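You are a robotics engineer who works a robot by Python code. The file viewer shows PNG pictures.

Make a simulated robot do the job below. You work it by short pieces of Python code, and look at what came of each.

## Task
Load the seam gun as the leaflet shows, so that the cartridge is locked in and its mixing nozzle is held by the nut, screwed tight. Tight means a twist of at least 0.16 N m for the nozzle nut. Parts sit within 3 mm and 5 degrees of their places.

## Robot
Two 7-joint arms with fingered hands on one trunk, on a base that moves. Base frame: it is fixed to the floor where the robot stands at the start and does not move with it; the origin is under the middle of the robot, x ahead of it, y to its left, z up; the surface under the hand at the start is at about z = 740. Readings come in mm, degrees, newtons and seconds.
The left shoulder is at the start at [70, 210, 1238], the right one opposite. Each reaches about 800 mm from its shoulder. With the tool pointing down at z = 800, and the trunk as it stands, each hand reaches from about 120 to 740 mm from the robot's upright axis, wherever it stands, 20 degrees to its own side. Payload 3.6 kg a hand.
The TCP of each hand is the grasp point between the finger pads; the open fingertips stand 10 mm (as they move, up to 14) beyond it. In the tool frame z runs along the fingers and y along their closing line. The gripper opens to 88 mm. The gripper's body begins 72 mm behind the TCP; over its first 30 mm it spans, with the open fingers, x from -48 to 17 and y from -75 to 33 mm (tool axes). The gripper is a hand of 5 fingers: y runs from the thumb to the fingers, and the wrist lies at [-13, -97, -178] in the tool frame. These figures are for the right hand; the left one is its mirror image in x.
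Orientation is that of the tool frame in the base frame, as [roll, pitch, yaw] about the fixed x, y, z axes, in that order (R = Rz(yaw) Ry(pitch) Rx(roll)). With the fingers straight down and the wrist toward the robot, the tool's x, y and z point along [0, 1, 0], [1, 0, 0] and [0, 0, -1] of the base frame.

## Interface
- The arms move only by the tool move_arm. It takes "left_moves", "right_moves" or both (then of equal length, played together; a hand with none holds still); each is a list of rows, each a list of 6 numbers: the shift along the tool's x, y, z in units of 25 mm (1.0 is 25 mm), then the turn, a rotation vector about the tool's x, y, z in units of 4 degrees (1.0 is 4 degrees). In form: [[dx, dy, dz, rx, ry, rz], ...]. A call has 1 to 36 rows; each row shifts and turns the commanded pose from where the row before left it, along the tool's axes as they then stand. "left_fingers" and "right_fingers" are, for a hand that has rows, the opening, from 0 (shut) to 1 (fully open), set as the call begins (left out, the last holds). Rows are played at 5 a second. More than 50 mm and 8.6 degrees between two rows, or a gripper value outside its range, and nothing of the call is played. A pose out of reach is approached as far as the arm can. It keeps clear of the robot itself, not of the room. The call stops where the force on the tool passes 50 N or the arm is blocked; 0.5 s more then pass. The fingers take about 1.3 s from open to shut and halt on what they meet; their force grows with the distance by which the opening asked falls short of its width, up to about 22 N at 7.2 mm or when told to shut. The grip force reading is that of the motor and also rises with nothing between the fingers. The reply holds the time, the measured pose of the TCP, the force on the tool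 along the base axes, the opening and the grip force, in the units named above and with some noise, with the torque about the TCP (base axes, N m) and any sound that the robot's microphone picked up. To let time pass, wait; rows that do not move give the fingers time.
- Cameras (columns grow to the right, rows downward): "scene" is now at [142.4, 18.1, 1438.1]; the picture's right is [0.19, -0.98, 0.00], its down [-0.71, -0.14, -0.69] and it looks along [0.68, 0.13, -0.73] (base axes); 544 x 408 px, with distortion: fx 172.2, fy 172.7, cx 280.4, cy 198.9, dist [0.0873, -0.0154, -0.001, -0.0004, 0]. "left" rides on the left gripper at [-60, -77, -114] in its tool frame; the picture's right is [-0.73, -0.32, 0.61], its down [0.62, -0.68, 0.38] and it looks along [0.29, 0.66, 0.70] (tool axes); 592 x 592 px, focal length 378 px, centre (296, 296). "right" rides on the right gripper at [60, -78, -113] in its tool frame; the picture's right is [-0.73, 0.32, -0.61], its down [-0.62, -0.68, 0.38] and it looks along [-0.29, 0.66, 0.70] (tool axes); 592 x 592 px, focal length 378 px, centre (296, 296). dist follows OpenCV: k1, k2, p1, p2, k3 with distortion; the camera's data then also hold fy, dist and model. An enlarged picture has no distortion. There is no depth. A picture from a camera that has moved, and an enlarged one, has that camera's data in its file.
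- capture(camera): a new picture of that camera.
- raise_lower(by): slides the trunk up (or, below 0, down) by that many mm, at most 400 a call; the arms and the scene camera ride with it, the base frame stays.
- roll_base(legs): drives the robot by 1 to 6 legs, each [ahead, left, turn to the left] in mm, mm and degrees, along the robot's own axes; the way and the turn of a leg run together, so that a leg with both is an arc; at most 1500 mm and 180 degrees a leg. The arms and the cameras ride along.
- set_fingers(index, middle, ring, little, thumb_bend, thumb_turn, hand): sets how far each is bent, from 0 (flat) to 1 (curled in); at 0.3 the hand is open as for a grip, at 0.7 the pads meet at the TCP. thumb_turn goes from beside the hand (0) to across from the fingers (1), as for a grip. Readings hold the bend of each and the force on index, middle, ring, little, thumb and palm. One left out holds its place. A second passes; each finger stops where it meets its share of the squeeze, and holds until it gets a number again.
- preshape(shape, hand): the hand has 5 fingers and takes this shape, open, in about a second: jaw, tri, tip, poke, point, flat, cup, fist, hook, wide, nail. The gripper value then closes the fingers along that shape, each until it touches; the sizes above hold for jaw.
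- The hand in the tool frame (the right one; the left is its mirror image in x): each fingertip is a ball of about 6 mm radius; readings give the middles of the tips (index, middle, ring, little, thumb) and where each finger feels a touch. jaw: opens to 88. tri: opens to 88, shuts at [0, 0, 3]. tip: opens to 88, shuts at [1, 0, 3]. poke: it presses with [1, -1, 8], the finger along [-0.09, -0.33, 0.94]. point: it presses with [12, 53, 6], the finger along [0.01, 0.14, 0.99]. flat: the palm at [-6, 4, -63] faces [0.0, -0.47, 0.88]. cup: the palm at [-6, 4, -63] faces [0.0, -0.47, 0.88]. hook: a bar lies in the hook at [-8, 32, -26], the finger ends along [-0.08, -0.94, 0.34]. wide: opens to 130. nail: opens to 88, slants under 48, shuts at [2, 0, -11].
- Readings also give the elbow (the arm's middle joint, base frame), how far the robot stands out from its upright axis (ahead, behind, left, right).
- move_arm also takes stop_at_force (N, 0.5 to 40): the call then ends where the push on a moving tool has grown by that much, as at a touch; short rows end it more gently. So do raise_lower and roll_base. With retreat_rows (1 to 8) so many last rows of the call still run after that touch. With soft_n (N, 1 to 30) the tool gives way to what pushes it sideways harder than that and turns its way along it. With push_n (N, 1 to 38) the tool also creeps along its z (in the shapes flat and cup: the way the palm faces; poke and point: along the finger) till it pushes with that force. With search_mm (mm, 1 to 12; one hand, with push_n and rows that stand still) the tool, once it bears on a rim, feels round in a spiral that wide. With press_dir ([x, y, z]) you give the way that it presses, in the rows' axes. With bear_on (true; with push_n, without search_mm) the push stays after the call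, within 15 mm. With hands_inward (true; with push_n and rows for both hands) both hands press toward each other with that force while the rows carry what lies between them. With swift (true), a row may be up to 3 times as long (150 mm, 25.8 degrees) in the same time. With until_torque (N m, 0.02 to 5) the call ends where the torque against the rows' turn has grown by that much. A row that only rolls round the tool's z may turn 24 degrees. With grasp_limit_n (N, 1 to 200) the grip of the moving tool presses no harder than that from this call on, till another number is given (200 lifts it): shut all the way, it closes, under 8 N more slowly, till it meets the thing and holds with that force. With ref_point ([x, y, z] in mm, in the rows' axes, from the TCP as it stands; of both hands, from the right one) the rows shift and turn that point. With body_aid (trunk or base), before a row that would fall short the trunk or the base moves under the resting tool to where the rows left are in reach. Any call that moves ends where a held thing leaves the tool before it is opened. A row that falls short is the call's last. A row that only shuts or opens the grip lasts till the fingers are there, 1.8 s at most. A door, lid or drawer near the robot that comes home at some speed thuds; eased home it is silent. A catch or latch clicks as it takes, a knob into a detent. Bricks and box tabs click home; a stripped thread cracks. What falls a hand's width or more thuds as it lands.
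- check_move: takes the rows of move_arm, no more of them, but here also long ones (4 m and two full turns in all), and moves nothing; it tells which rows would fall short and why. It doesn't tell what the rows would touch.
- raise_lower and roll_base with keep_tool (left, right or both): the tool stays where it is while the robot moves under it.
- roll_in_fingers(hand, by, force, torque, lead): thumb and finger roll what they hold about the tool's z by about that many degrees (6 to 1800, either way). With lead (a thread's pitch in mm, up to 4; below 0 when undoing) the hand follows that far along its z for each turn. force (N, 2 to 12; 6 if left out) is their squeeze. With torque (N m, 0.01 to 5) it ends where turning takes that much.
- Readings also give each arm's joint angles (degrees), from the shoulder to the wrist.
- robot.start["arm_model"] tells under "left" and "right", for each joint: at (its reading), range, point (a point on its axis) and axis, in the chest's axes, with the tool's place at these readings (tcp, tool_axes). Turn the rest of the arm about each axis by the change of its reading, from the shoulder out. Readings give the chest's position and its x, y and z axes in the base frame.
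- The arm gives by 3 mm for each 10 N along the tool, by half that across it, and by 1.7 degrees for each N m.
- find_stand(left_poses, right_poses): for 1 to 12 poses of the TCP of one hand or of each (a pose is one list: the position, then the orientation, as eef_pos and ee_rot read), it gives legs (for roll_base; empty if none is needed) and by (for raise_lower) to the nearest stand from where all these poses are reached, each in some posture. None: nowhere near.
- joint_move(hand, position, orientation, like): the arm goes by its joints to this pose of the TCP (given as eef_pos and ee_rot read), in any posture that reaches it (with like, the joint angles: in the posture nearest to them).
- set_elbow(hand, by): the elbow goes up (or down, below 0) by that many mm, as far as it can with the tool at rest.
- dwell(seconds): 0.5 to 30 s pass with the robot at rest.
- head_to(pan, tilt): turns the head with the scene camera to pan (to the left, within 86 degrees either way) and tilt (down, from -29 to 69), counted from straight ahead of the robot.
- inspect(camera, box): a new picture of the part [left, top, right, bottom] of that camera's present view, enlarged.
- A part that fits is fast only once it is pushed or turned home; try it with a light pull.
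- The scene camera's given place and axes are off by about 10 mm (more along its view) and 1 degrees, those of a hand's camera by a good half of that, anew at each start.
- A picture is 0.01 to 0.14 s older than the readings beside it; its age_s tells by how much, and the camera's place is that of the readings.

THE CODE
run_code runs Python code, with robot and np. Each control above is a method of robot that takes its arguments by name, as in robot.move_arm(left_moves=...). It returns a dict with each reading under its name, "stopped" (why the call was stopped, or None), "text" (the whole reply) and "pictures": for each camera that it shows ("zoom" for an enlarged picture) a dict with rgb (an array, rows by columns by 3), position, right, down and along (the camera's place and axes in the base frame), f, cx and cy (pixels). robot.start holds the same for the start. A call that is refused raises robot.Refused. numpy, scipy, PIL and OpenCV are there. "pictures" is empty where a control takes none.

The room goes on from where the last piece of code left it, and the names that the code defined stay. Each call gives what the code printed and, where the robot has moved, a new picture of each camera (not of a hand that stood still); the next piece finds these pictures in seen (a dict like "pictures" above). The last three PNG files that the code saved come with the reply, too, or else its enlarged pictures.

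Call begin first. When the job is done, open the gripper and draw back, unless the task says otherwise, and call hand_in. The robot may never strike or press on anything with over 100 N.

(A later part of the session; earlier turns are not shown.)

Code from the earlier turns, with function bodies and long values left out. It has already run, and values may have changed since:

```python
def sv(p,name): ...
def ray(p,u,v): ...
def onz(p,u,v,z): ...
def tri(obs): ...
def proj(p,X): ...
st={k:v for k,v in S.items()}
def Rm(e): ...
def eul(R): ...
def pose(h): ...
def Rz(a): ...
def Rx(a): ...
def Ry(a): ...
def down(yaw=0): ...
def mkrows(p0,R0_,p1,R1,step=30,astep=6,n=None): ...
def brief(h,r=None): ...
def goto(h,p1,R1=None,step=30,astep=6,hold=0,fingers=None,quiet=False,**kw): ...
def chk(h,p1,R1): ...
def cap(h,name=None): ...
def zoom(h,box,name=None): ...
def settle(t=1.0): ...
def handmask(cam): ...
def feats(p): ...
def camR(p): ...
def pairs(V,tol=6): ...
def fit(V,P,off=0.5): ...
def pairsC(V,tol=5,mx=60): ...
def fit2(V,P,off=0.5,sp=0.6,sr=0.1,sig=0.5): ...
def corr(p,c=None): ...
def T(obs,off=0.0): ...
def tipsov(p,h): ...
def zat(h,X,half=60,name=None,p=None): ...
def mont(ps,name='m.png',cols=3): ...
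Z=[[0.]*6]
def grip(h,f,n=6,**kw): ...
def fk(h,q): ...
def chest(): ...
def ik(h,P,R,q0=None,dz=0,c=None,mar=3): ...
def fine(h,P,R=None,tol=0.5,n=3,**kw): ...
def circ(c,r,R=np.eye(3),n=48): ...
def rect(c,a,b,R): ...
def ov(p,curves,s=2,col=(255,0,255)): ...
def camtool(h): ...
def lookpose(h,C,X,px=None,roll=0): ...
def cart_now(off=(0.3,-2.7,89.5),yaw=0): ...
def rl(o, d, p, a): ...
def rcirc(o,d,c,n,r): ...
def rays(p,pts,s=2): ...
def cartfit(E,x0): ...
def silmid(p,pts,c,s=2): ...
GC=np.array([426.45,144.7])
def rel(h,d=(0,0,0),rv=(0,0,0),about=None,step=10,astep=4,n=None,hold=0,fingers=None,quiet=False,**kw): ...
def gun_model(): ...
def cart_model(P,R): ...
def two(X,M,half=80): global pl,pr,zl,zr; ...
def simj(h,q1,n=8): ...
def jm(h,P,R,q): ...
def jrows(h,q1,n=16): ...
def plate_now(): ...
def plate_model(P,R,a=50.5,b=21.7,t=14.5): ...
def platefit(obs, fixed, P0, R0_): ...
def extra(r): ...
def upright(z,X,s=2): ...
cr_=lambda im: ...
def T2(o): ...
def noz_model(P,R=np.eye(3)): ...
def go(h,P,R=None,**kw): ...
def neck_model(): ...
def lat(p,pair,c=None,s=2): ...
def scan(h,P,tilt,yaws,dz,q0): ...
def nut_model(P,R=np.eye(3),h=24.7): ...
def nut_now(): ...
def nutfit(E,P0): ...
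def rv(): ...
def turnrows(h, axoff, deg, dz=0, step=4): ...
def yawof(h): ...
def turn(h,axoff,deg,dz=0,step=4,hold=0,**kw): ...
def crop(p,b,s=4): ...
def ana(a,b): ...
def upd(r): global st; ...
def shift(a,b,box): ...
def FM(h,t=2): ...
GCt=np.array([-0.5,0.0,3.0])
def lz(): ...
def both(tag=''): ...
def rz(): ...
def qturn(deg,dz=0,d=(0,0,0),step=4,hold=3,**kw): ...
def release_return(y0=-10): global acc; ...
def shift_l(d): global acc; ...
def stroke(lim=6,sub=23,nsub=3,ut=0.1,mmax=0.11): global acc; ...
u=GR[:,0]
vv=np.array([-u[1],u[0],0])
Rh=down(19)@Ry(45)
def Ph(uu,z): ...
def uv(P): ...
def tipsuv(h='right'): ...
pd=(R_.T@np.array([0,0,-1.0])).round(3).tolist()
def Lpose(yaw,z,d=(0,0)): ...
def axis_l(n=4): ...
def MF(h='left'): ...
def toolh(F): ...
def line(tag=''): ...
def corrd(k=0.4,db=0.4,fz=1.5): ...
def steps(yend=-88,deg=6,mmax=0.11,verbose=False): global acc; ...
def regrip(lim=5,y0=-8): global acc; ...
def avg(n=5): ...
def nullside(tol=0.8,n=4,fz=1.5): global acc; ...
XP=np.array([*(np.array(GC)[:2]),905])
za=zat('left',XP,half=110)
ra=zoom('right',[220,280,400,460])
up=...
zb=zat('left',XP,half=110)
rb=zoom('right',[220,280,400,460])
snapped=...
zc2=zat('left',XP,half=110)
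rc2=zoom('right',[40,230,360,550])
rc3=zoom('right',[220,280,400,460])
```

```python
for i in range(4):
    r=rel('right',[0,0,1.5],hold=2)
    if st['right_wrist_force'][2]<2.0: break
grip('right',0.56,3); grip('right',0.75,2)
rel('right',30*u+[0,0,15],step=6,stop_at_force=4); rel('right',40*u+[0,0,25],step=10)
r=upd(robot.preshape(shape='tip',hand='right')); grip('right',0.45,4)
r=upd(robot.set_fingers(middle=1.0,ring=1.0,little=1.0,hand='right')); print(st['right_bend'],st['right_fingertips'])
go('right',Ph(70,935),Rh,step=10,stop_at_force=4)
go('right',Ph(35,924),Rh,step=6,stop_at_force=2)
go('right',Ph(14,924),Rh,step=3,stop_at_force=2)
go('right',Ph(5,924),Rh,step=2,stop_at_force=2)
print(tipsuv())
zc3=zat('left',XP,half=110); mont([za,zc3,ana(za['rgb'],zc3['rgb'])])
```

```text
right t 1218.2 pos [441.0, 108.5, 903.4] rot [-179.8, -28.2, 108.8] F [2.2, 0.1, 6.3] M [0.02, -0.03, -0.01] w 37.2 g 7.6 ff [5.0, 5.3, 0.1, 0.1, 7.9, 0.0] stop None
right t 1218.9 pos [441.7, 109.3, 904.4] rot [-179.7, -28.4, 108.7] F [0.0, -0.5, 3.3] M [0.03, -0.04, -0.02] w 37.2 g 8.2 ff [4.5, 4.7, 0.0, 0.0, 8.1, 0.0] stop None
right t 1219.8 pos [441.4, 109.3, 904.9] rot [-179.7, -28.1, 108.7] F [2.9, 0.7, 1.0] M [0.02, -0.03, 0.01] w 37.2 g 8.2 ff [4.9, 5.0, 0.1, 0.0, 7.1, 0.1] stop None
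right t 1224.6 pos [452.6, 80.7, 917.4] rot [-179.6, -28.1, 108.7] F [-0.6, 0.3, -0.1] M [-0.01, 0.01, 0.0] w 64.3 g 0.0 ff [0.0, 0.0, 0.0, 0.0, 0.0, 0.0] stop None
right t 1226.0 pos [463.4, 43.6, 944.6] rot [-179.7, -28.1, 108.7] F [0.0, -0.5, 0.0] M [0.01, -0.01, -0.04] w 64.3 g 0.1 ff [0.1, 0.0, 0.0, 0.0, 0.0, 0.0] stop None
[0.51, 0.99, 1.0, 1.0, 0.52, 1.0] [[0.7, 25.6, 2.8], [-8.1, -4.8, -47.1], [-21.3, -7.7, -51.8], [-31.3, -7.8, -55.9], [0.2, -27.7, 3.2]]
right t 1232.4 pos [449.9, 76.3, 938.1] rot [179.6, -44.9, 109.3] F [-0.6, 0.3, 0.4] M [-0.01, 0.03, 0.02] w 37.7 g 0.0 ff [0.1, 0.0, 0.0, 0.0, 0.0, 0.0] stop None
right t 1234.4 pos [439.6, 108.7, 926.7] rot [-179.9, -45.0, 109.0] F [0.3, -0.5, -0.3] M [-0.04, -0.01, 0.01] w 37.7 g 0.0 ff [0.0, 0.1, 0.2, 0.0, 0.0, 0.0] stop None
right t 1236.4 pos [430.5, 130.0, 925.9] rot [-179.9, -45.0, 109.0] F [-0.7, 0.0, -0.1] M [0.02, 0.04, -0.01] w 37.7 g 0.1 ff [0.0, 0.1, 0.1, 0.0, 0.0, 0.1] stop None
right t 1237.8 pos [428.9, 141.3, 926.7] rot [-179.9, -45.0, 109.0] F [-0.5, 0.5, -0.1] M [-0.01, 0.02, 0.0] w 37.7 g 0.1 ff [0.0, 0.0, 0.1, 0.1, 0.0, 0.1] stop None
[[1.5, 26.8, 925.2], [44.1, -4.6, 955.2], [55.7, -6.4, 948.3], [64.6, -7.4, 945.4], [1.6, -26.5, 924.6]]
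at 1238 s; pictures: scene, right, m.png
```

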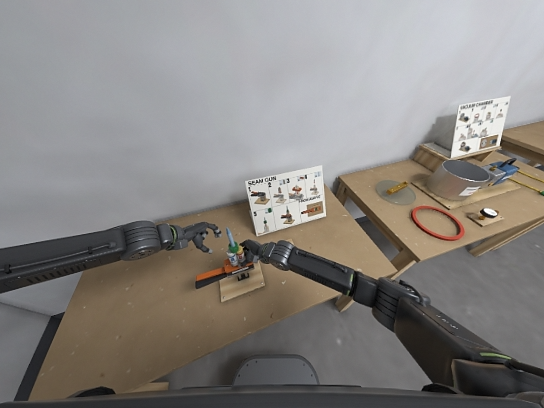

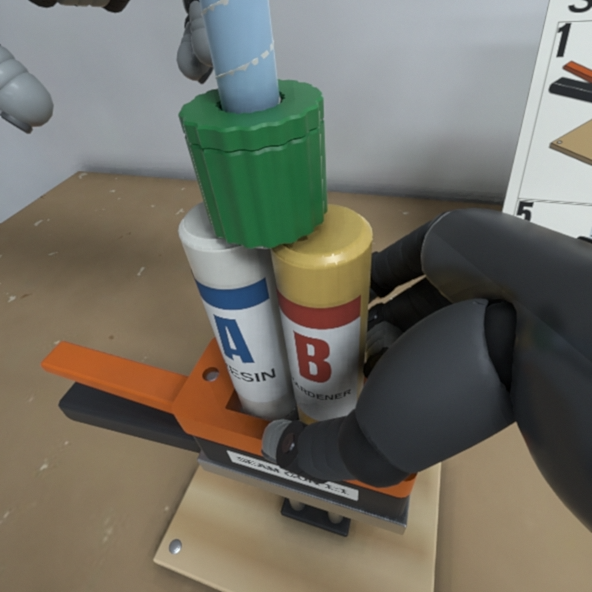

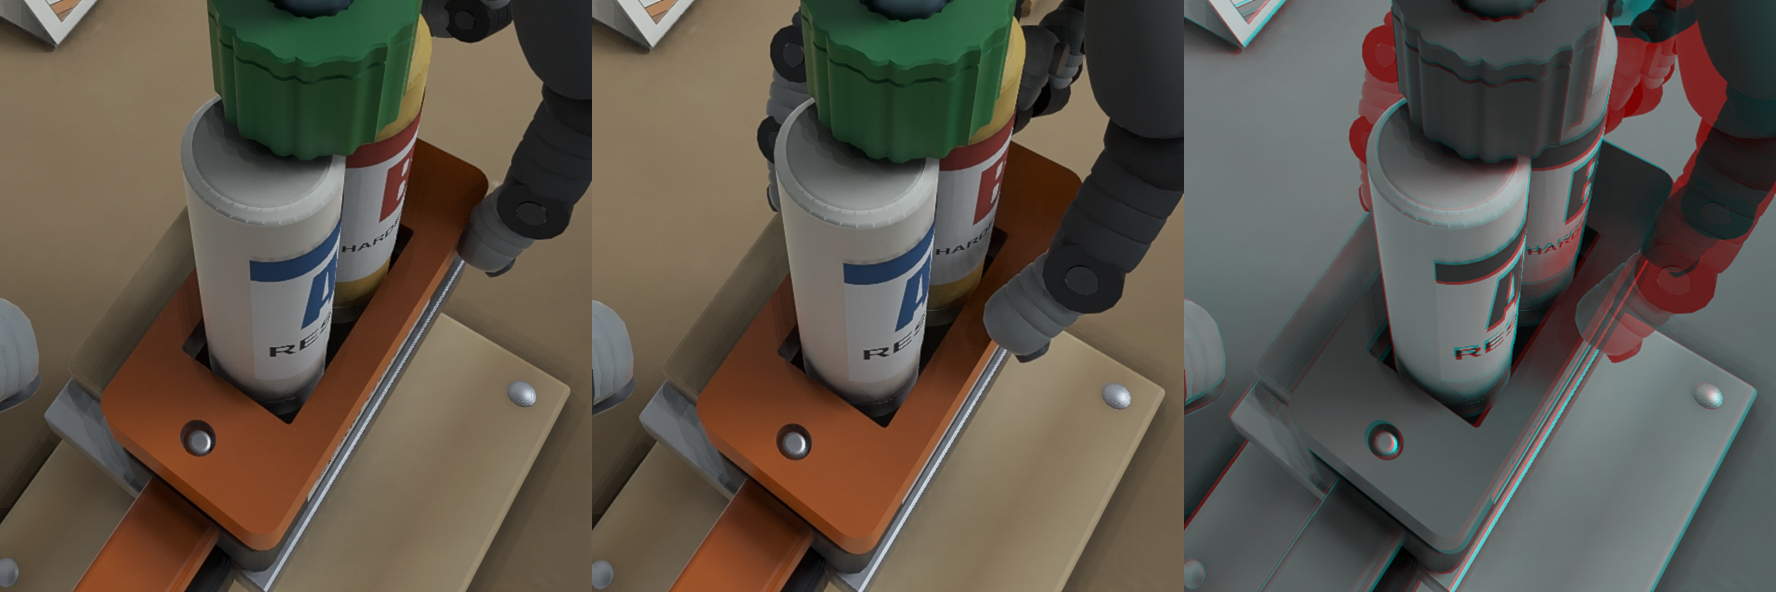

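```python
rel('right',1.5*u,hold=1)
r=upd(robot.set_fingers(index=0.56,thumb_bend=0.57,hand='right')); print(tipsuv()[0],tipsuv()[4],st['right_finger forces'])
r=upd(robot.set_fingers(index=0.595,thumb_bend=0.605,hand='right')); print(tipsuv()[0],tipsuv()[4],st['right_finger forces'])
for i in range(6):
    r=rel('right',[0,0,-1.6],hold=3); print(tipsuv()[0],tipsuv()[4])
    if st['right_wrist_force'][2]>2: break
print(st['right_touch'])
r=upd(robot.move_arm(right_moves=Z*8,push_n=8,press_dir=pd,bear_on=True)); brief('right'); print(tipsuv()[0],tipsuv()[4],st['right_touch'])
zc4=zat('left',XP,half=110); mont([za,zc4,ana(za['rgb'],zc4['rgb'])])
```

```text
right t 1238.3 pos [430.2, 139.8, 926.2] rot [-179.9, -45.0, 109.0] F [-0.1, 0.1, 0.1] M [0.0, 0.0, 0.0] w 37.7 g 0.0 ff [0.0, 0.2, 0.1, 0.0, 0.0, 0.0] stop None
[0.3, 22.3, 928.1] [3.7, -19.9, 923.8] [0.0, 0.0, 0.0, 0.0, 0.0, 0.0]
[0.1, 20.1, 927.6] [3.1, -15.8, 924.8] [0.1, 0.0, 0.0, 0.0, 0.0, 0.1]
right t 1240.9 pos [428.6, 139.2, 925.0] rot [-179.9, -45.0, 109.0] F [0.6, -0.3, -0.3] M [0.02, 0.0, -0.02] w 21.4 g 0.0 ff [0.0, 0.0, 0.1, 0.0, 0.0, 0.0] stop None
[0.1, 18.4, 926.4] [3.1, -17.5, 923.6]
right t 1241.8 pos [429.2, 137.4, 923.8] rot [-179.9, -45.0, 109.0] F [0.3, 0.2, 0.5] M [0.01, -0.01, 0.0] w 21.3 g 0.0 ff [0.0, 0.0, 0.1, 0.0, 0.0, 0.1] stop None
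[2.0, 18.4, 925.2] [5.0, -17.5, 922.4]
right t 1242.7 pos [428.7, 138.5, 921.2] rot [-179.9, -45.0, 109.0] F [-1.1, 1.3, 0.9] M [0.0, 0.01, 0.01] w 21.3 g 0.1 ff [0.0, 0.0, 0.0, 0.0, 0.0, 0.1] stop None
[0.8, 18.3, 922.6] [3.8, -17.6, 919.8]
right t 1243.6 pos [429.8, 137.0, 920.8] rot [-179.9, -45.0, 109.0] F [-0.2, -1.0, -0.3] M [-0.03, -0.01, 0.0] w 21.3 g 0.1 ff [0.1, 0.0, 0.0, 0.0, 0.0, 0.0] stop None
[2.6, 18.9, 922.2] [5.6, -17.0, 919.4]
right t 1245.0 pos [430.4, 138.8, 918.5] rot [-179.9, -45.0, 109.0] F [-1.7, 0.8, 1.6] M [0.0, 0.06, -0.01] w 20.7 g 1.3 ff [0.0, 0.0, 0.0, 0.0, 2.5, 0.1] stop None
[1.0, 20.0, 919.9] [5.8, -16.4, 917.1]
   !!! heard: snap at 1246.5
right t 1246.5 pos [427.7, 137.4, 919.7] rot [-179.8, -45.1, 108.9] F [0.5, 0.1, 5.5] M [0.02, 0.11, -0.01] w 20.3 g 3.2 ff [0.0, 0.1, 0.1, 0.0, 5.6, 0.1] stop None
[1.5, 17.0, 921.1] [5.0, -18.0, 920.0]
[None, None, None, None, [-2.1, -19.3, 8.9]]
right t 1248.3 pos [429.6, 138.0, 918.6] rot [-179.7, -45.1, 108.8] F [-0.2, -2.8, 8.1] M [-0.01, 0.15, 0.04] w 20.8 g 3.6 ff [0.0, 0.1, 0.0, 0.0, 7.6, 0.0] stop None
[1.6, 19.0, 920.0] [3.3, -16.7, 918.7] [None, None, None, None, [-2.1, -18.5, 9.8]]
at 1248 s; pictures: scene, right, m.png
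```

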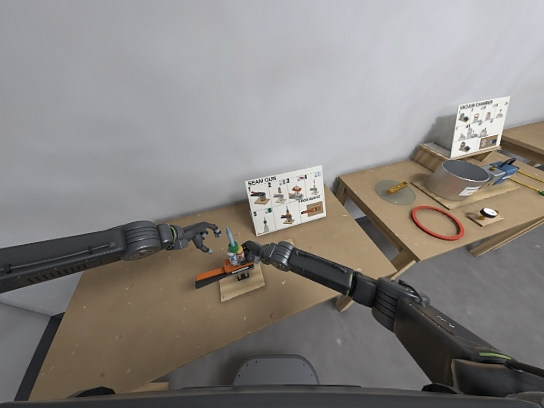

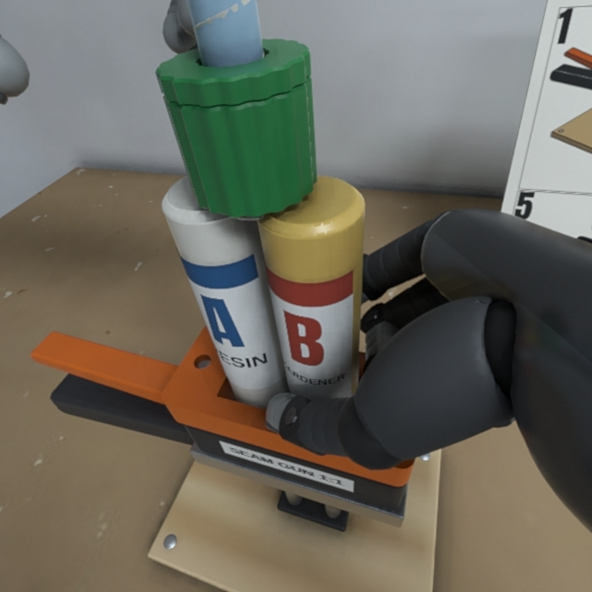

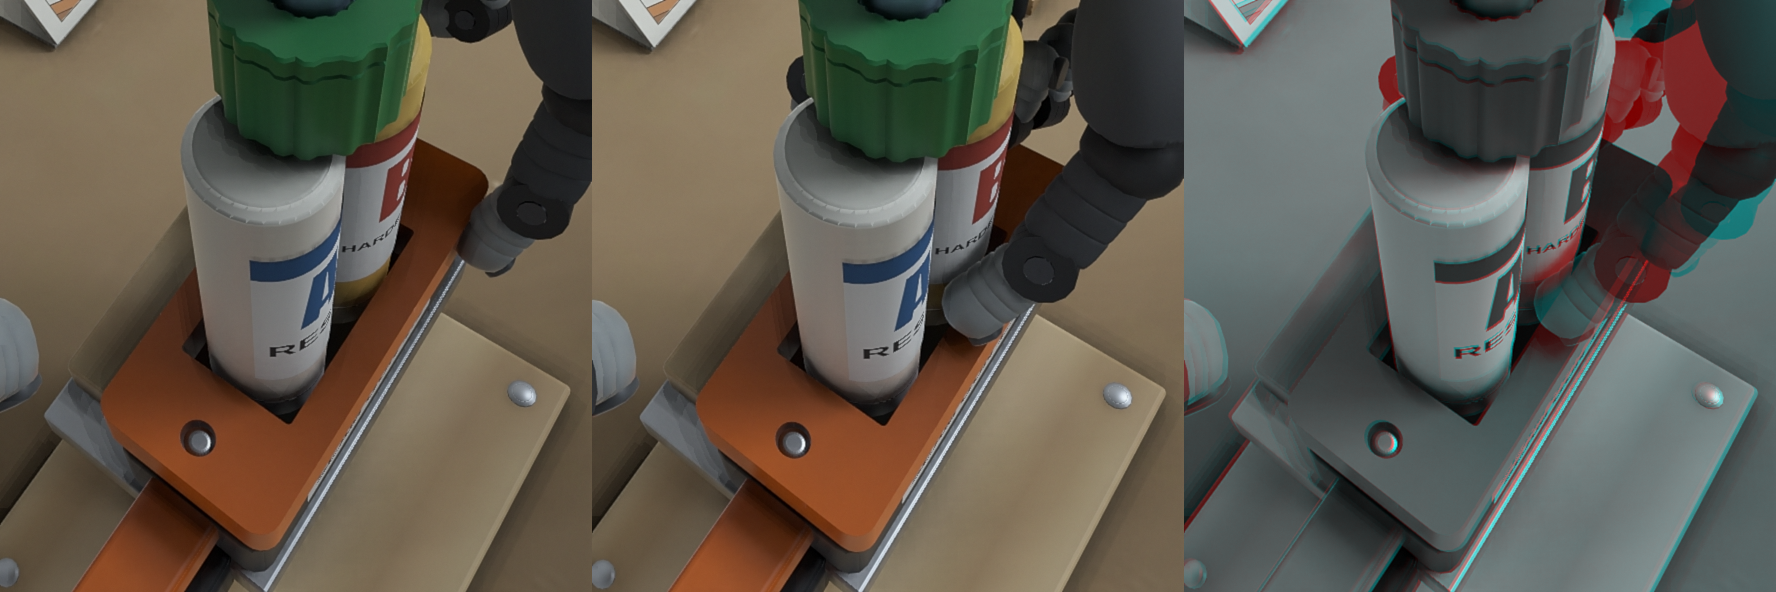

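```python
rel('right',[0,0,2.0],hold=3)
p_,R_=pose('right'); th=p_+R_@np.array([-2.1,-18.5,9.8])
rel('right',[0,0,0],rv=-4.5*u,about=th,astep=1,hold=3); print(tipsuv()[0],tipsuv()[4],st['right_touch'])
p_,R_=pose('right'); pd=(R_.T@np.array([0,0,-1.0])).round(3).tolist()
r=upd(robot.move_arm(right_moves=Z*8,push_n=9,press_dir=pd,bear_on=True)); brief('right'); print(tipsuv()[0],tipsuv()[4],st['right_touch'])
r=upd(robot.move_arm(right_moves=Z*10,push_n=16,press_dir=pd,bear_on=True)); brief('right'); print(tipsuv()[0],tipsuv()[4],st['right_touch'])
p_,R_=pose('right'); print([uv(p_+R_@np.array(t)).tolist() for t in st['right_touch'] if t is not None])
```

```text
right t 1249.2 pos [430.7, 137.7, 920.0] rot [-179.7, -45.1, 108.7] F [0.2, -0.8, 3.8] M [-0.01, 0.06, 0.02] w 20.8 g 2.7 ff [0.1, 0.0, 0.1, 0.0, 4.6, 0.0] stop None
right t 1251.4 pos [430.2, 137.5, 917.9] rot [-173.9, -44.8, 104.6] F [0.1, 0.9, 4.2] M [0.01, 0.02, -0.04] w 21.7 g 2.4 ff [0.9, 0.0, 0.0, 0.1, 4.0, 0.1] stop None
[2.1, 21.1, 918.4] [4.7, -16.8, 918.6] [[1.5, 19.7, 10.4], None, None, None, [-2.1, -18.4, 8.8]]
right t 1253.2 pos [429.7, 136.8, 918.0] rot [-174.2, -45.0, 104.8] F [-0.9, -0.2, 9.6] M [0.06, 0.03, -0.07] w 19.7 g 5.1 ff [5.3, 0.0, 0.1, 0.1, 4.4, 0.0] stop None
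[2.3, 17.4, 918.9] [5.2, -17.5, 918.7] [[0.4, 18.5, 10.3], None, None, None, [-1.8, -19.1, 8.3]]
right t 1255.4 pos [430.0, 137.0, 917.6] rot [-174.5, -45.4, 105.1] F [-1.0, -1.4, 15.7] M [0.04, -0.02, 0.04] w 20.4 g 7.9 ff [9.6, 0.0, 0.0, 0.0, 6.7, 0.1] stop None
[2.2, 17.8, 918.6] [4.1, -16.6, 918.9] [[0.4, 17.6, 8.8], None, None, None, [-1.6, -19.7, 8.7]]
[[1.9, 18.0, 910.5], [3.4, -19.3, 911.7]]
at 1255 s; pictures: scene, right
```

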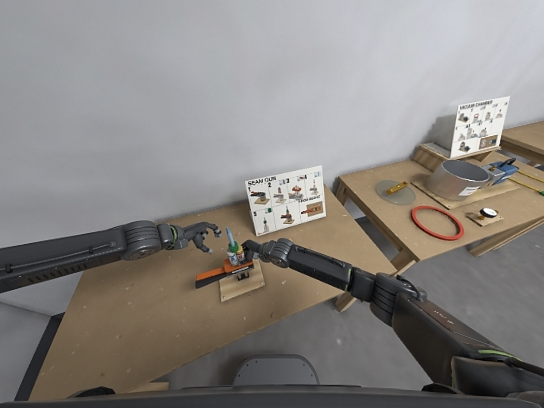

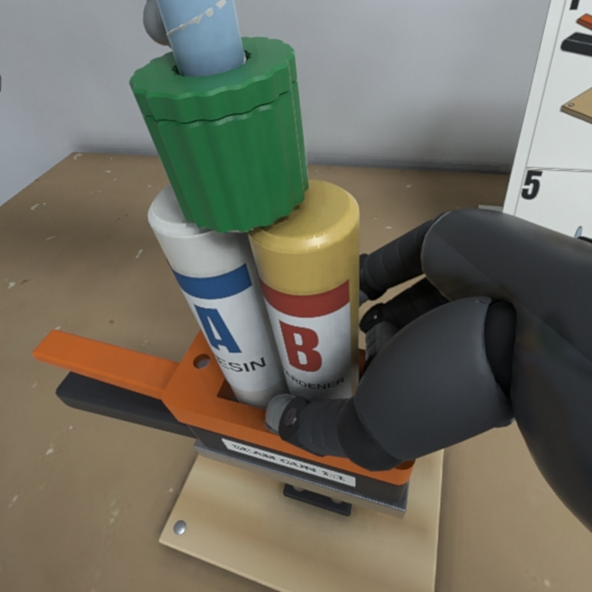

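```python
NA=np.array([426.8,144.8])
P,R=Lpose(-10,1010.5)
go('left',P+[3,18,4],R,step=8,fingers=0.5,stop_at_force=3)
go('left',P,R,step=4,stop_at_force=3)
r=qturn(-78,step=6,hold=2,stop_at_force=3); brief('left')
p_,R_=pose('left'); a=p_+R_@np.array(GCt); print(a)
rel('left',0.5*(np.array([*NA,1010.5])-a),n=1,hold=2)
acc=np.zeros(3); NB=[70,0,350,280]
grip('left',0.38,3); grip('left',0.0,7,grasp_limit_n=5); grip('left',0.0,2); line('grip'); nullside(fz=0)
for lim in (9,13,18):
    grip('left',0.0,4,grasp_limit_n=lim); nullside(fz=0); line('lim%d'%lim)
U0=zoom('right',NB)
for i in range(12):
    d=corrd(fz=0); r=qturn(2,0,d,step=1,hold=3); acc=acc+d; nullside(1.3,fz=0)
    F_,M_=avg(3); line('Mz avg %.3f'%M_[2])
    if 'heard' in r['text'] or np.linalg.norm(F_[:2])>2: break
U1=zoom('right',NB); mont([U0,U1])
```

```text
left t 1258.2 pos [429.4, 164.3, 1019.0] rot [-179.9, 24.9, 80.0] F [-0.3, 0.5, -0.2] M [0.01, -0.04, -0.01] w 43.2 g 0.0 ff [0.0, 0.0, 0.0, 0.0, 0.1, 0.0] stop None
left t 1259.8 pos [428.8, 147.9, 1012.6] rot [-179.9, 24.9, 80.0] F [-0.9, 0.5, 0.3] M [0.01, -0.04, 0.03] w 43.2 g 0.0 ff [0.0, 0.0, 0.1, 0.0, 0.0, 0.0] stop None
left t 1263.2 pos [430.5, 146.4, 1012.1] rot [179.5, 24.9, 1.8] F [-0.5, 0.6, -0.5] M [-0.02, -0.02, -0.01] w 43.2 g 0.1 ff [0.1, 0.0, 0.0, 0.1, 0.1, 0.1] stop None
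[ 428.79  146.32 1009.59]
left t 1263.9 pos [427.7, 144.6, 1012.8] rot [179.5, 24.9, 1.8] F [0.0, -0.5, 0.3] M [-0.03, -0.04, 0.01] w 43.2 g 0.1 ff [0.1, 0.0, 0.1, 0.1, 0.1, 0.1] stop None
grip yaw -88 F [-0.4 -0.5  0.2] Ft [-0.4  0.5  0.2] Mz 0.03 ff 2.7 2.0 4.1 acc [0. 0. 0.] Rz 16.4
lim9 yaw -88 F [-0.1 -0.6  0.2] Ft [-0.1  0.6  0.2] Mz 0.01 ff 4.6 4.3 8.3 acc [0. 0. 0.] Rz 16.0
lim13 yaw -88 F [-0.2 -0.4 -0.1] Ft [-0.2  0.4 -0.1] Mz 0.0 ff 6.5 6.2 12.1 acc [0. 0. 0.] Rz 15.8
lim18 yaw -88 F [-0.4  0.6  0.6] Ft [-0.4 -0.7  0.6] Mz 0.03 ff 9.1 8.3 17.6 acc [-0.2 -0.7  0.1] Rz 16.2
Mz avg 0.003 yaw -86 F [ 0.4 -0.1  0.7] Ft [0.4 0.2 0.7] Mz -0.01 ff 9.2 9.1 17.3 acc [-0.3 -0.4  0.3] Rz 15.4
Mz avg -0.027 yaw -84 F [-1.3 -0.   0.5] Ft [-1.3 -0.1  0.5] Mz -0.04 ff 10.2 8.3 17.2 acc [-0.2 -0.5  0.5] Rz 15.8
Mz avg -0.023 yaw -82 F [-0.5 -0.6  0.2] Ft [-0.6  0.5  0.2] Mz -0.02 ff 9.8 8.8 16.9 acc [-0.7 -0.5  0.7] Rz 15.6
Mz avg -0.040 yaw -80 F [0.5 0.3 0.2] Ft [ 0.6 -0.2  0.2] Mz -0.02 ff 9.8 8.7 17.3 acc [-0.9 -0.7  0.8] Rz 15.7
Mz avg -0.097 yaw -78 F [ 0.2 -0.7  1.1] Ft [0.1 0.7 1.1] Mz -0.09 ff 10.3 7.9 16.3 acc [-0.7 -0.6  0.8] Rz 14.9
Mz avg -0.127 yaw -76 F [-0.2  0.1 -0.1] Ft [-0.1 -0.1 -0.1] Mz -0.13 ff 10.8 7.9 16.9 acc [-0.6 -0.9  1.2] Rz 16.1
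Mz avg -0.173 yaw -74 F [ 0.1  0.5 -0.7] Ft [ 0.2 -0.4 -0.7] Mz -0.17 ff 11.5 8.7 16.5 acc [-1.8 -1.5  0.9] Rz 16.4
Mz avg -0.210 yaw -72 F [-0.1  0.1  0. ] Ft [-0.1 -0.1  0. ] Mz -0.23 ff 11.9 8.8 17.1 acc [-1.8 -1.3  0.7] Rz 15.2
Mz avg -0.207 yaw -70 F [-0.4 -0.1 -0.1] Ft [-0.4 -0.  -0.1] Mz -0.23 ff 11.9 8.9 17.1 acc [-1.8 -1.3  0.7] Rz 15.9
Mz avg -0.213 yaw -68 F [ 0.3 -0.3 -0. ] Ft [ 0.2  0.4 -0. ] Mz -0.21 ff 11.7 9.2 16.9 acc [-2.3 -1.5  0.7] Rz 16.3
Mz avg -0.107 yaw -66 F [ 0.1 -0.1 -0.8] Ft [ 0.   0.1 -0.8] Mz -0.09 ff 10.1 9.6 16.7 acc [-2.2 -1.6  0.7] Rz 16.3
Mz avg -0.160 yaw -64 F [ 0.1  1.1 -0.1] Ft [ 0.6 -0.9 -0.1] Mz -0.16 ff 10.6 9.1 17.5 acc [-2.2 -1.6  0.5] Rz 15.7
at 1307 s; pictures: scene, left, m.png
```

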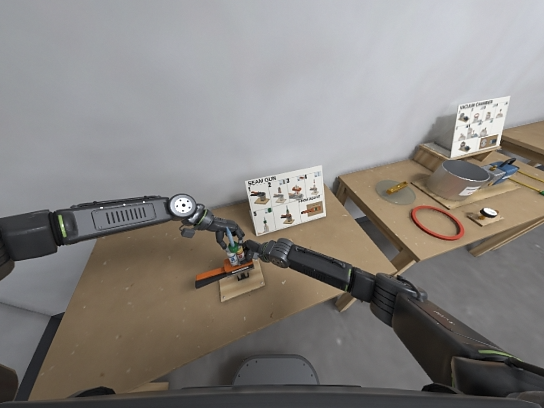

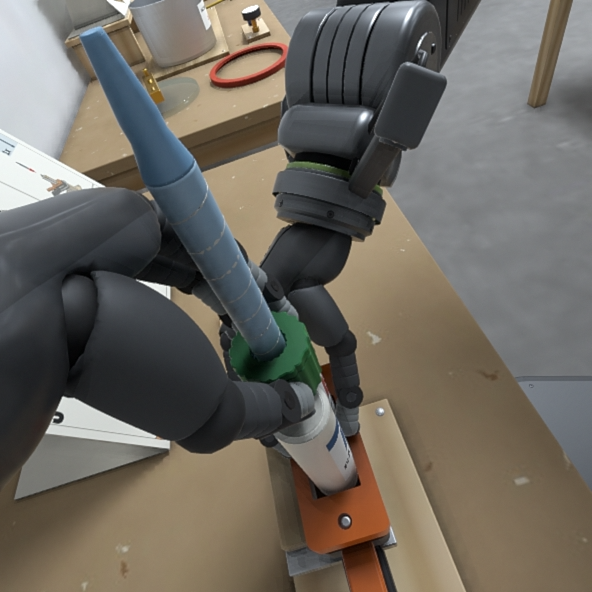

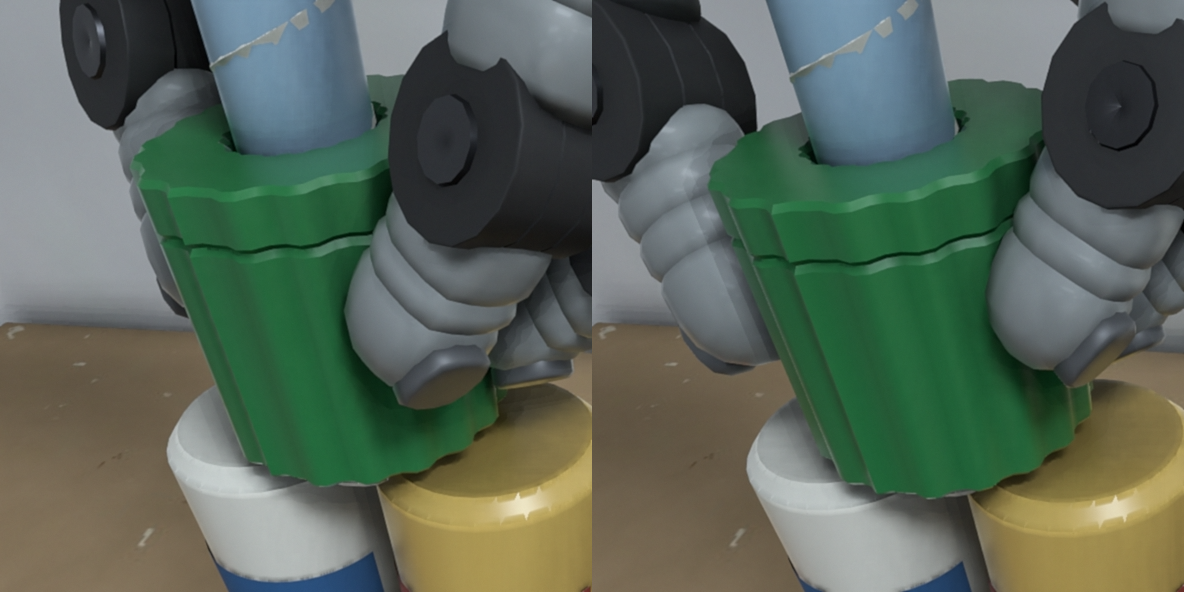

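```python
for i in range(8):
    d=corrd(fz=0); r=qturn(3,0,d,step=1.5,hold=3); acc=acc+d; nullside(1.3,fz=0)
    F_,M_=avg(3); line('Mz avg %.3f'%M_[2])
    if 'heard' in r['text'] or np.linalg.norm(F_[:2])>2: raise RuntimeError('look')
    if M_[2]>-0.045: break
grip('left',0.0,3,grasp_limit_n=10); nullside(fz=0); grip('left',0.0,3,grasp_limit_n=6); nullside(fz=0)
UN=[0.0]
def usteps(yend=-8,deg=6):
    global acc
    out=[];flag=None;y0=yawof('left')
    while yawof('left')<yend-3:
        nullside(1.6,fz=0)
        if np.linalg.norm(MF()[:2])>2.0: flag='side';break
        d=corrd(fz=0.3); r=qturn(deg,2*deg/360,d,step=3,hold=3); acc=acc+d
        out.append([np.linalg.norm(MF()[:2]),MF()[2],st['left_moment'][2]])
        if 'heard' in r['text'] or r['stopped']: flag=('heard/stop',r['stopped']);break
        if st['right_wrist_force'][2]<11: flag='hold';break
    o=np.array(out); UN.append(yawof('left')-y0)
    print('side max %.1f Fz %.1f..%.1f Mz mean %.3f'%(o[:,0].max(),o[:,1].min(),o[:,1].max(),o[:,2].mean()),' acc',acc.round(1),'undone',round(sum(UN)),'flag',flag,'R',st['right_wrist_force'],'t',st['time_s'])
    return flag
def uregrip(lim=5,y0=-89):
    global acc
    grip('left',0.38,3); r=grip('left',0.5,1)
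    r=qturn(y0-yawof('left'),d=-acc,step=7,hold=1,stop_at_force=4); acc=np.zeros(3)
    if r['stopped'] or 'heard' in r['text']: extra(r); raise RuntimeError('stopped on return')
    grip('left',0.38,2); r=grip('left',0.0,7,grasp_limit_n=lim); r=grip('left',0.0,2)
    p_,R_=pose('left'); line('grip %s'%(p_+R_@np.array(GCt)).round(1))
f=usteps()
for k in range(2):
    if f: break
    uregrip(); f=usteps()
U2=zoom('right',NB); mont([U1,U2])
```

```text
Mz avg -0.007 yaw -61 F [ 0.3 -0.6  0.2] Ft [-0.   0.6  0.2] Mz -0.01 ff 7.8 6.3 12.5 acc [-2.1 -1.2  0.4] Rz 15.8
side max 1.4 Fz -1.6..1.5 Mz mean -0.031  acc [-0.4 -3.   0.6] undone 54 flag None R [0.3, -2.0, 15.4] t 1322.1
grip [ 425.9  144.6 1012.5] yaw -89 F [-0.2 -0.3  0.2] Ft [-0.2  0.3  0.2] Mz 0.01 ff 2.3 1.4 3.4 acc [0. 0. 0.] Rz 15.4
side max 1.1 Fz 0.1..1.7 Mz mean -0.020  acc [ 1.  -0.7  1.3] undone 138 flag None R [-1.0, -0.8, 16.4] t 1347.9
grip [ 426.2  145.8 1012.3] yaw -89 F [ 0.3 -0.1 -0.1] Ft [ 0.3  0.1 -0.1] Mz -0.01 ff 2.3 2.3 4.1 acc [0. 0. 0.] Rz 15.9
side max 0.8 Fz -0.1..1.8 Mz mean -0.022  acc [-0.6 -0.2  0.4] undone 216 flag None R [-1.1, -2.4, 15.0] t 1371.4
at 1371 s; pictures: scene, left, m.png
```

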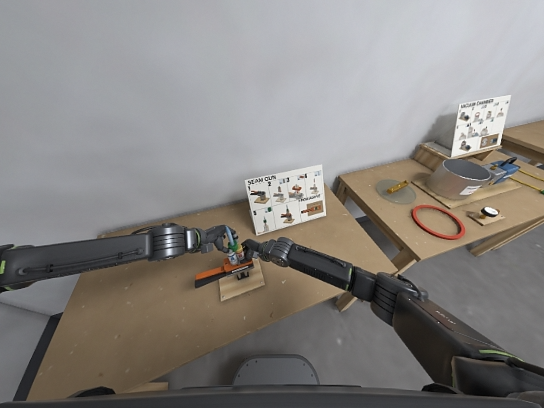

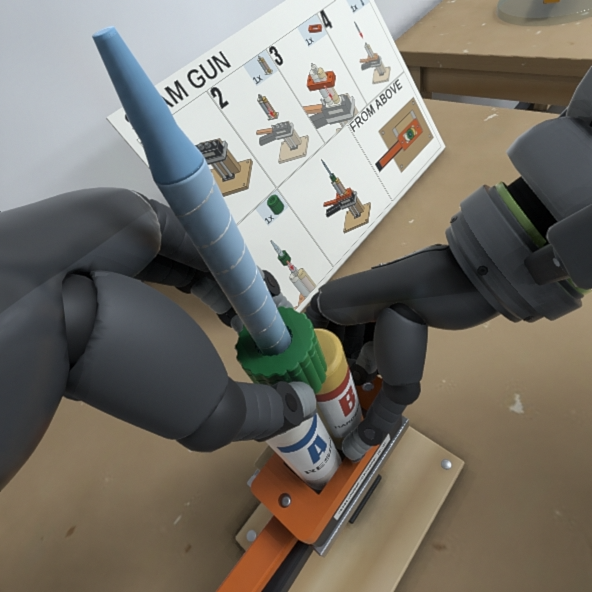

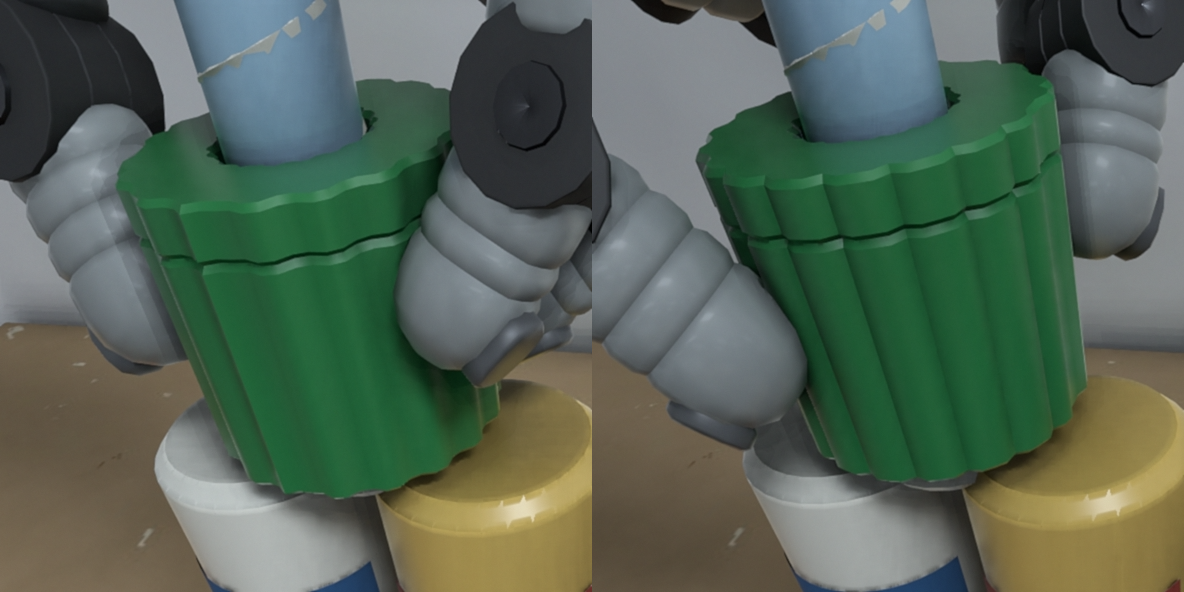

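```python
for k in range(5):
    uregrip(); f=usteps()
    if f: break
U3=zoom('right',NB); mont([U1,U2,U3])
```

```text
grip [ 426.5  144.6 1012.6] yaw -89 F [ 0.8 -0.8  0.3] Ft [0.8 0.8 0.3] Mz 0.01 ff 3.0 1.7 4.2 acc [0. 0. 0.] Rz 16.5
side max 1.1 Fz -0.4..1.3 Mz mean -0.031  acc [0.9 0.3 1.2] undone 299 flag None R [-0.9, -1.9, 15.4] t 1396.6
grip [ 426.4  145.3 1013.7] yaw -89 F [-0.2  0.3 -0.1] Ft [-0.2 -0.3 -0.1] Mz 0.03 ff 2.4 2.2 4.3 acc [0. 0. 0.] Rz 15.7
side max 1.5 Fz -0.2..1.1 Mz mean -0.028  acc [-1.2 -0.6  0.3] undone 383 flag None R [-1.2, -1.0, 15.9] t 1421.1
grip [ 427.1  145.8 1013.8] yaw -89 F [ 0.3 -0.6  0. ] Ft [0.3 0.6 0. ] Mz 0.0 ff 2.5 1.8 4.1 acc [0. 0. 0.] Rz 15.2
side max 1.3 Fz -0.5..1.2 Mz mean -0.027  acc [-0.7  1.   0.4] undone 461 flag None R [-1.1, -2.0, 15.6] t 1446.2
grip [ 426.3  144.7 1011.9] yaw -89 F [0.1 0.2 0.2] Ft [ 0.1 -0.1  0.2] Mz 0.01 ff 2.3 2.7 4.8 acc [0. 0. 0.] Rz 14.9
side max 0.9 Fz -1.0..1.1 Mz mean -0.033  acc [-1.  -0.2 -0.8] undone 539 flag None R [0.8, -2.5, 16.2] t 1471.5
grip [ 426.8  143.9 1015.3] yaw -89 F [-0.2 -0.6  0.1] Ft [-0.2  0.6  0.1] Mz -0.01 ff 2.1 1.9 3.1 acc [0. 0. 0.] Rz 16.9
side max 0.7 Fz -0.4..1.0 Mz mean -0.020  acc [ 0.6 -0.4  1. ] undone 623 flag None R [-0.2, -1.5, 15.4] t 1497.7
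at 1498 s; pictures: scene, left, m.png
```

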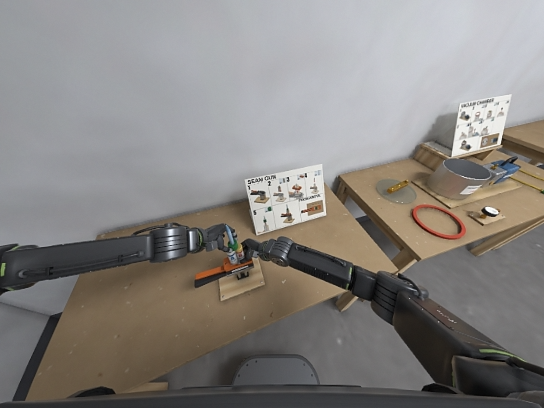

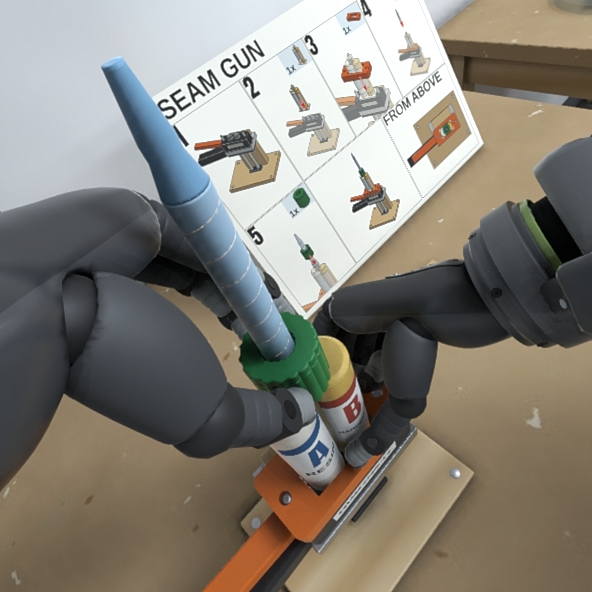

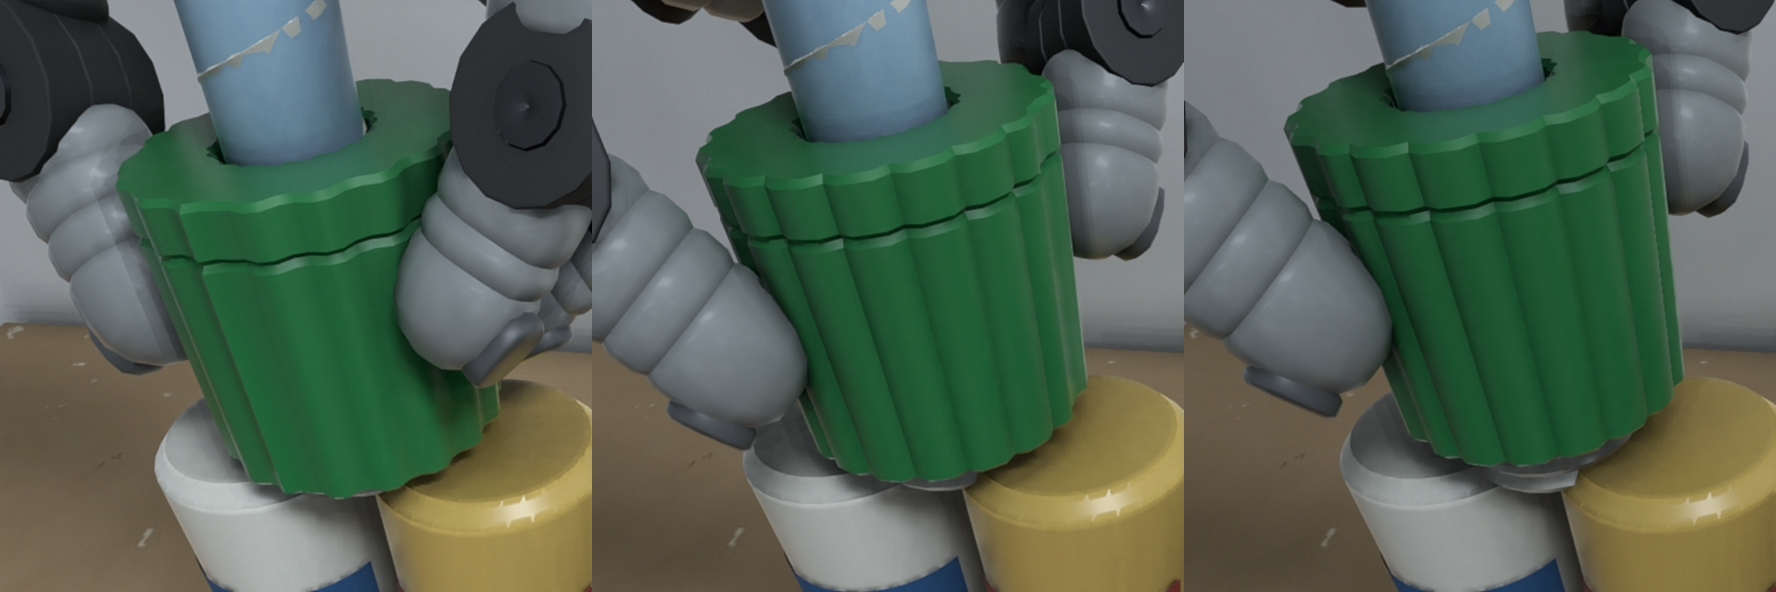

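```python
for k in range(6):
    uregrip(); f=usteps()
    if f: break
U4=zoom('right',NB); mont([U1,U3,U4])
```

```text
grip [ 427.5  143.1 1014.1] yaw -89 F [-0.4 -0.3  0.3] Ft [-0.5  0.3  0.3] Mz 0.02 ff 2.9 1.6 4.2 acc [0. 0. 0.] Rz 15.8
side max 1.1 Fz -0.2..1.3 Mz mean -0.031  acc [-0.6  0.1  1. ] undone 707 flag None R [-0.2, -0.2, 15.9] t 1522.9
grip [ 426.8  145.6 1015.6] yaw -89 F [0.2 0.  0.1] Ft [0.2 0.  0.1] Mz -0.01 ff 2.3 2.5 4.4 acc [0. 0. 0.] Rz 15.2
side max 1.0 Fz -1.0..0.8 Mz mean -0.024  acc [-0.3  1.3 -0.3] undone 784 flag None R [0.2, -0.7, 15.2] t 1546.6
grip [ 426.8  145.7 1016.3] yaw -89 F [ 0.4 -0.4  0.3] Ft [0.4 0.4 0.3] Mz -0.01 ff 2.0 2.9 3.6 acc [0. 0. 0.] Rz 14.7
side max 1.1 Fz -0.0..1.3 Mz mean -0.019  acc [0.7 0.1 1.3] undone 868 flag None R [-0.4, -0.9, 15.0] t 1571.6
grip [ 427.5  144.8 1016.2] yaw -89 F [ 0.1  0.1 -0. ] Ft [ 0.1 -0.1 -0. ] Mz -0.03 ff 2.8 2.2 4.9 acc [0. 0. 0.] Rz 16.5
side max 1.4 Fz -0.2..1.6 Mz mean -0.022  acc [0.9 0.1 0.3] undone 946 flag None R [0.8, -0.4, 15.8] t 1595.9
grip [ 426.2  144.6 1016.9] yaw -89 F [-0.3 -0.2  0.1] Ft [-0.3  0.2  0.1] Mz -0.03 ff 3.5 2.4 5.2 acc [0. 0. 0.] Rz 16.5
side max 0.9 Fz -0.1..1.0 Mz mean -0.025  acc [ 0.1 -1.1  0.5] undone 1024 flag None R [-0.6, -1.1, 16.7] t 1619.5
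grip [ 426.4  145.9 1017.8] yaw -89 F [-0.2 -0.5  0.4] Ft [-0.2  0.5  0.4] Mz 0.0 ff 2.8 2.3 4.7 acc [0. 0. 0.] Rz 16.2
side max 0.8 Fz -0.8..1.4 Mz mean -0.028  acc [-0.4 -1.2  0.7] undone 1108 flag None R [0.1, -1.0, 15.6] t 1644.0
at 1644 s; pictures: scene, m.png
```

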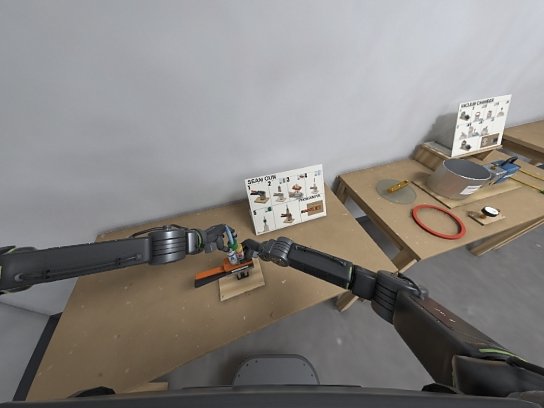

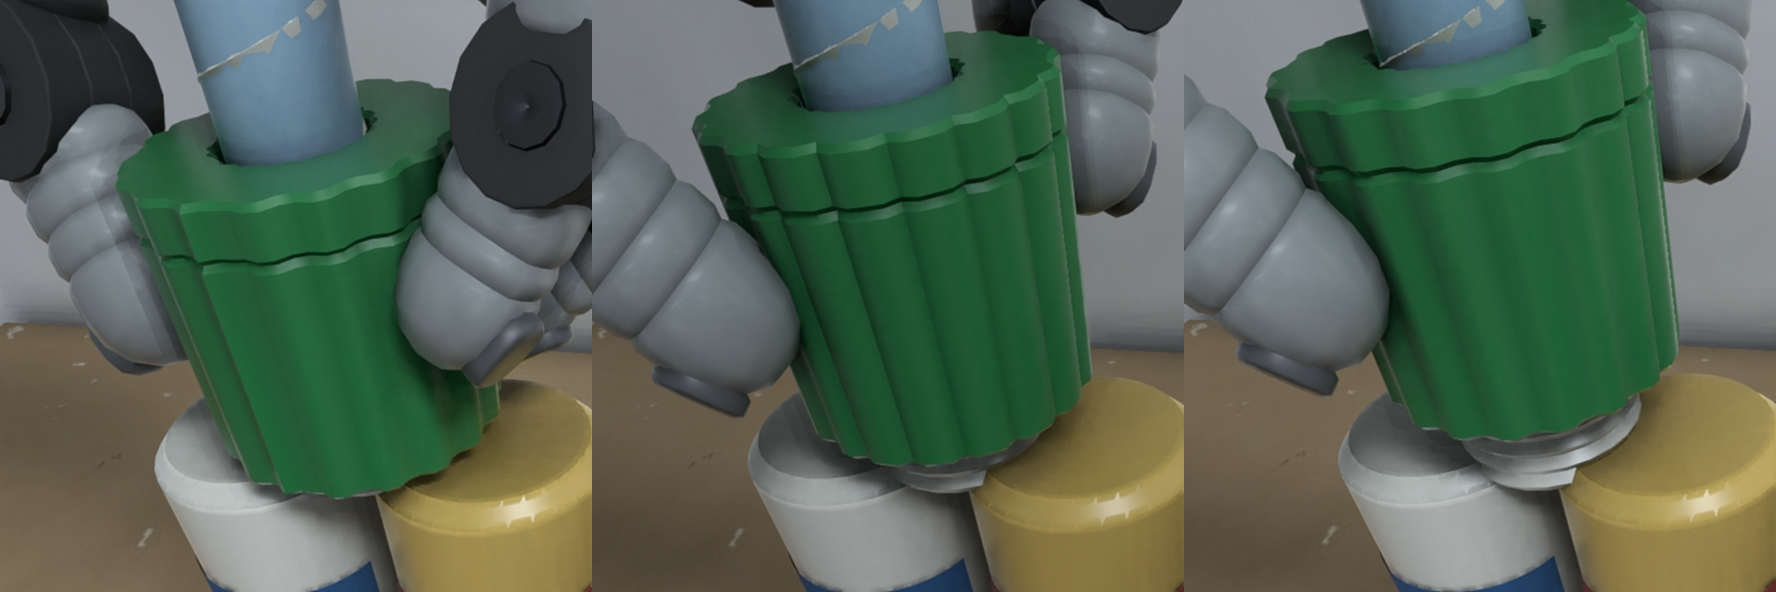

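```python
grip('left',0.38,3); grip('left',0.5,1)
r=qturn(-14-yawof('left'),d=-acc,step=6,hold=1,stop_at_force=4); acc=np.zeros(3)
p_,R_=pose('left'); ANUT=p_+R_@np.array(GCt); print(ANUT)
rel('left',[0,0,1048-ANUT[2]],step=5,hold=2,stop_at_force=3)
N0=zoom('right',NB)
grip('left',0.25,3); grip('left',0.17,3); line('near')
grip('left',0.0,7,grasp_limit_n=4); grip('left',0.0,2); line('grip'); nullside(0.7,fz=0)
for lim in (7,10):
    grip('left',0.0,4,grasp_limit_n=lim); nullside(0.7,fz=0); line('lim%d'%lim)
print(st['left_touch'],st['left_fingertips'],st['left_moment'],st['left_width'])
N1=zoom('right',NB); mont([N0,N1,cap('left')])
```

```text
[ 427.13  145.56 1018.26]
left t 1649.3 pos [427.2, 147.0, 1050.1] rot [179.2, 24.0, 75.8] F [-1.1, 0.7, -0.9] M [-0.02, -0.05, -0.02] w 43.2 g 0.0 ff [0.1, 0.1, 0.0, 0.1, 0.1, 0.0] stop None
near yaw -14 F [-0.1 -0.  -0.2] Ft [-0.1 -0.1 -0.2] Mz 0.0 ff 0.1 0.0 0.0 acc [0. 0. 0.] Rz 15.6
grip yaw -14 F [0.2 0.4 1.1] Ft [0.5 0.1 1.1] Mz 0.03 ff 2.0 0.6 2.9 acc [0. 0. 0.] Rz 15.4
lim7 yaw -14 F [0.4 0.4 0.8] Ft [0.5 0.3 0.8] Mz 0.04 ff 4.2 3.9 4.6 acc [0. 0. 0.] Rz 15.2
lim10 yaw -14 F [ 0.2 -0.2  0.6] Ft [-0.1  0.3  0.6] Mz -0.02 ff 5.7 2.1 6.5 acc [0.6 0.1 0.6] Rz 15.4
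[[-5.7, 5.2, 2.5], [4.2, 2.7, 10.7], None, None, [-1.1, -5.7, 3.4]] [[-7.2, 8.8, 4.5], [7.7, 4.6, 4.0], [21.3, -3.3, -55.1], [30.5, -4.7, -59.1], [0.0, -9.6, 2.9]] [0.05, 0.02, -0.02] 2.6
at 1658 s; pictures: scene, left, m.png
```

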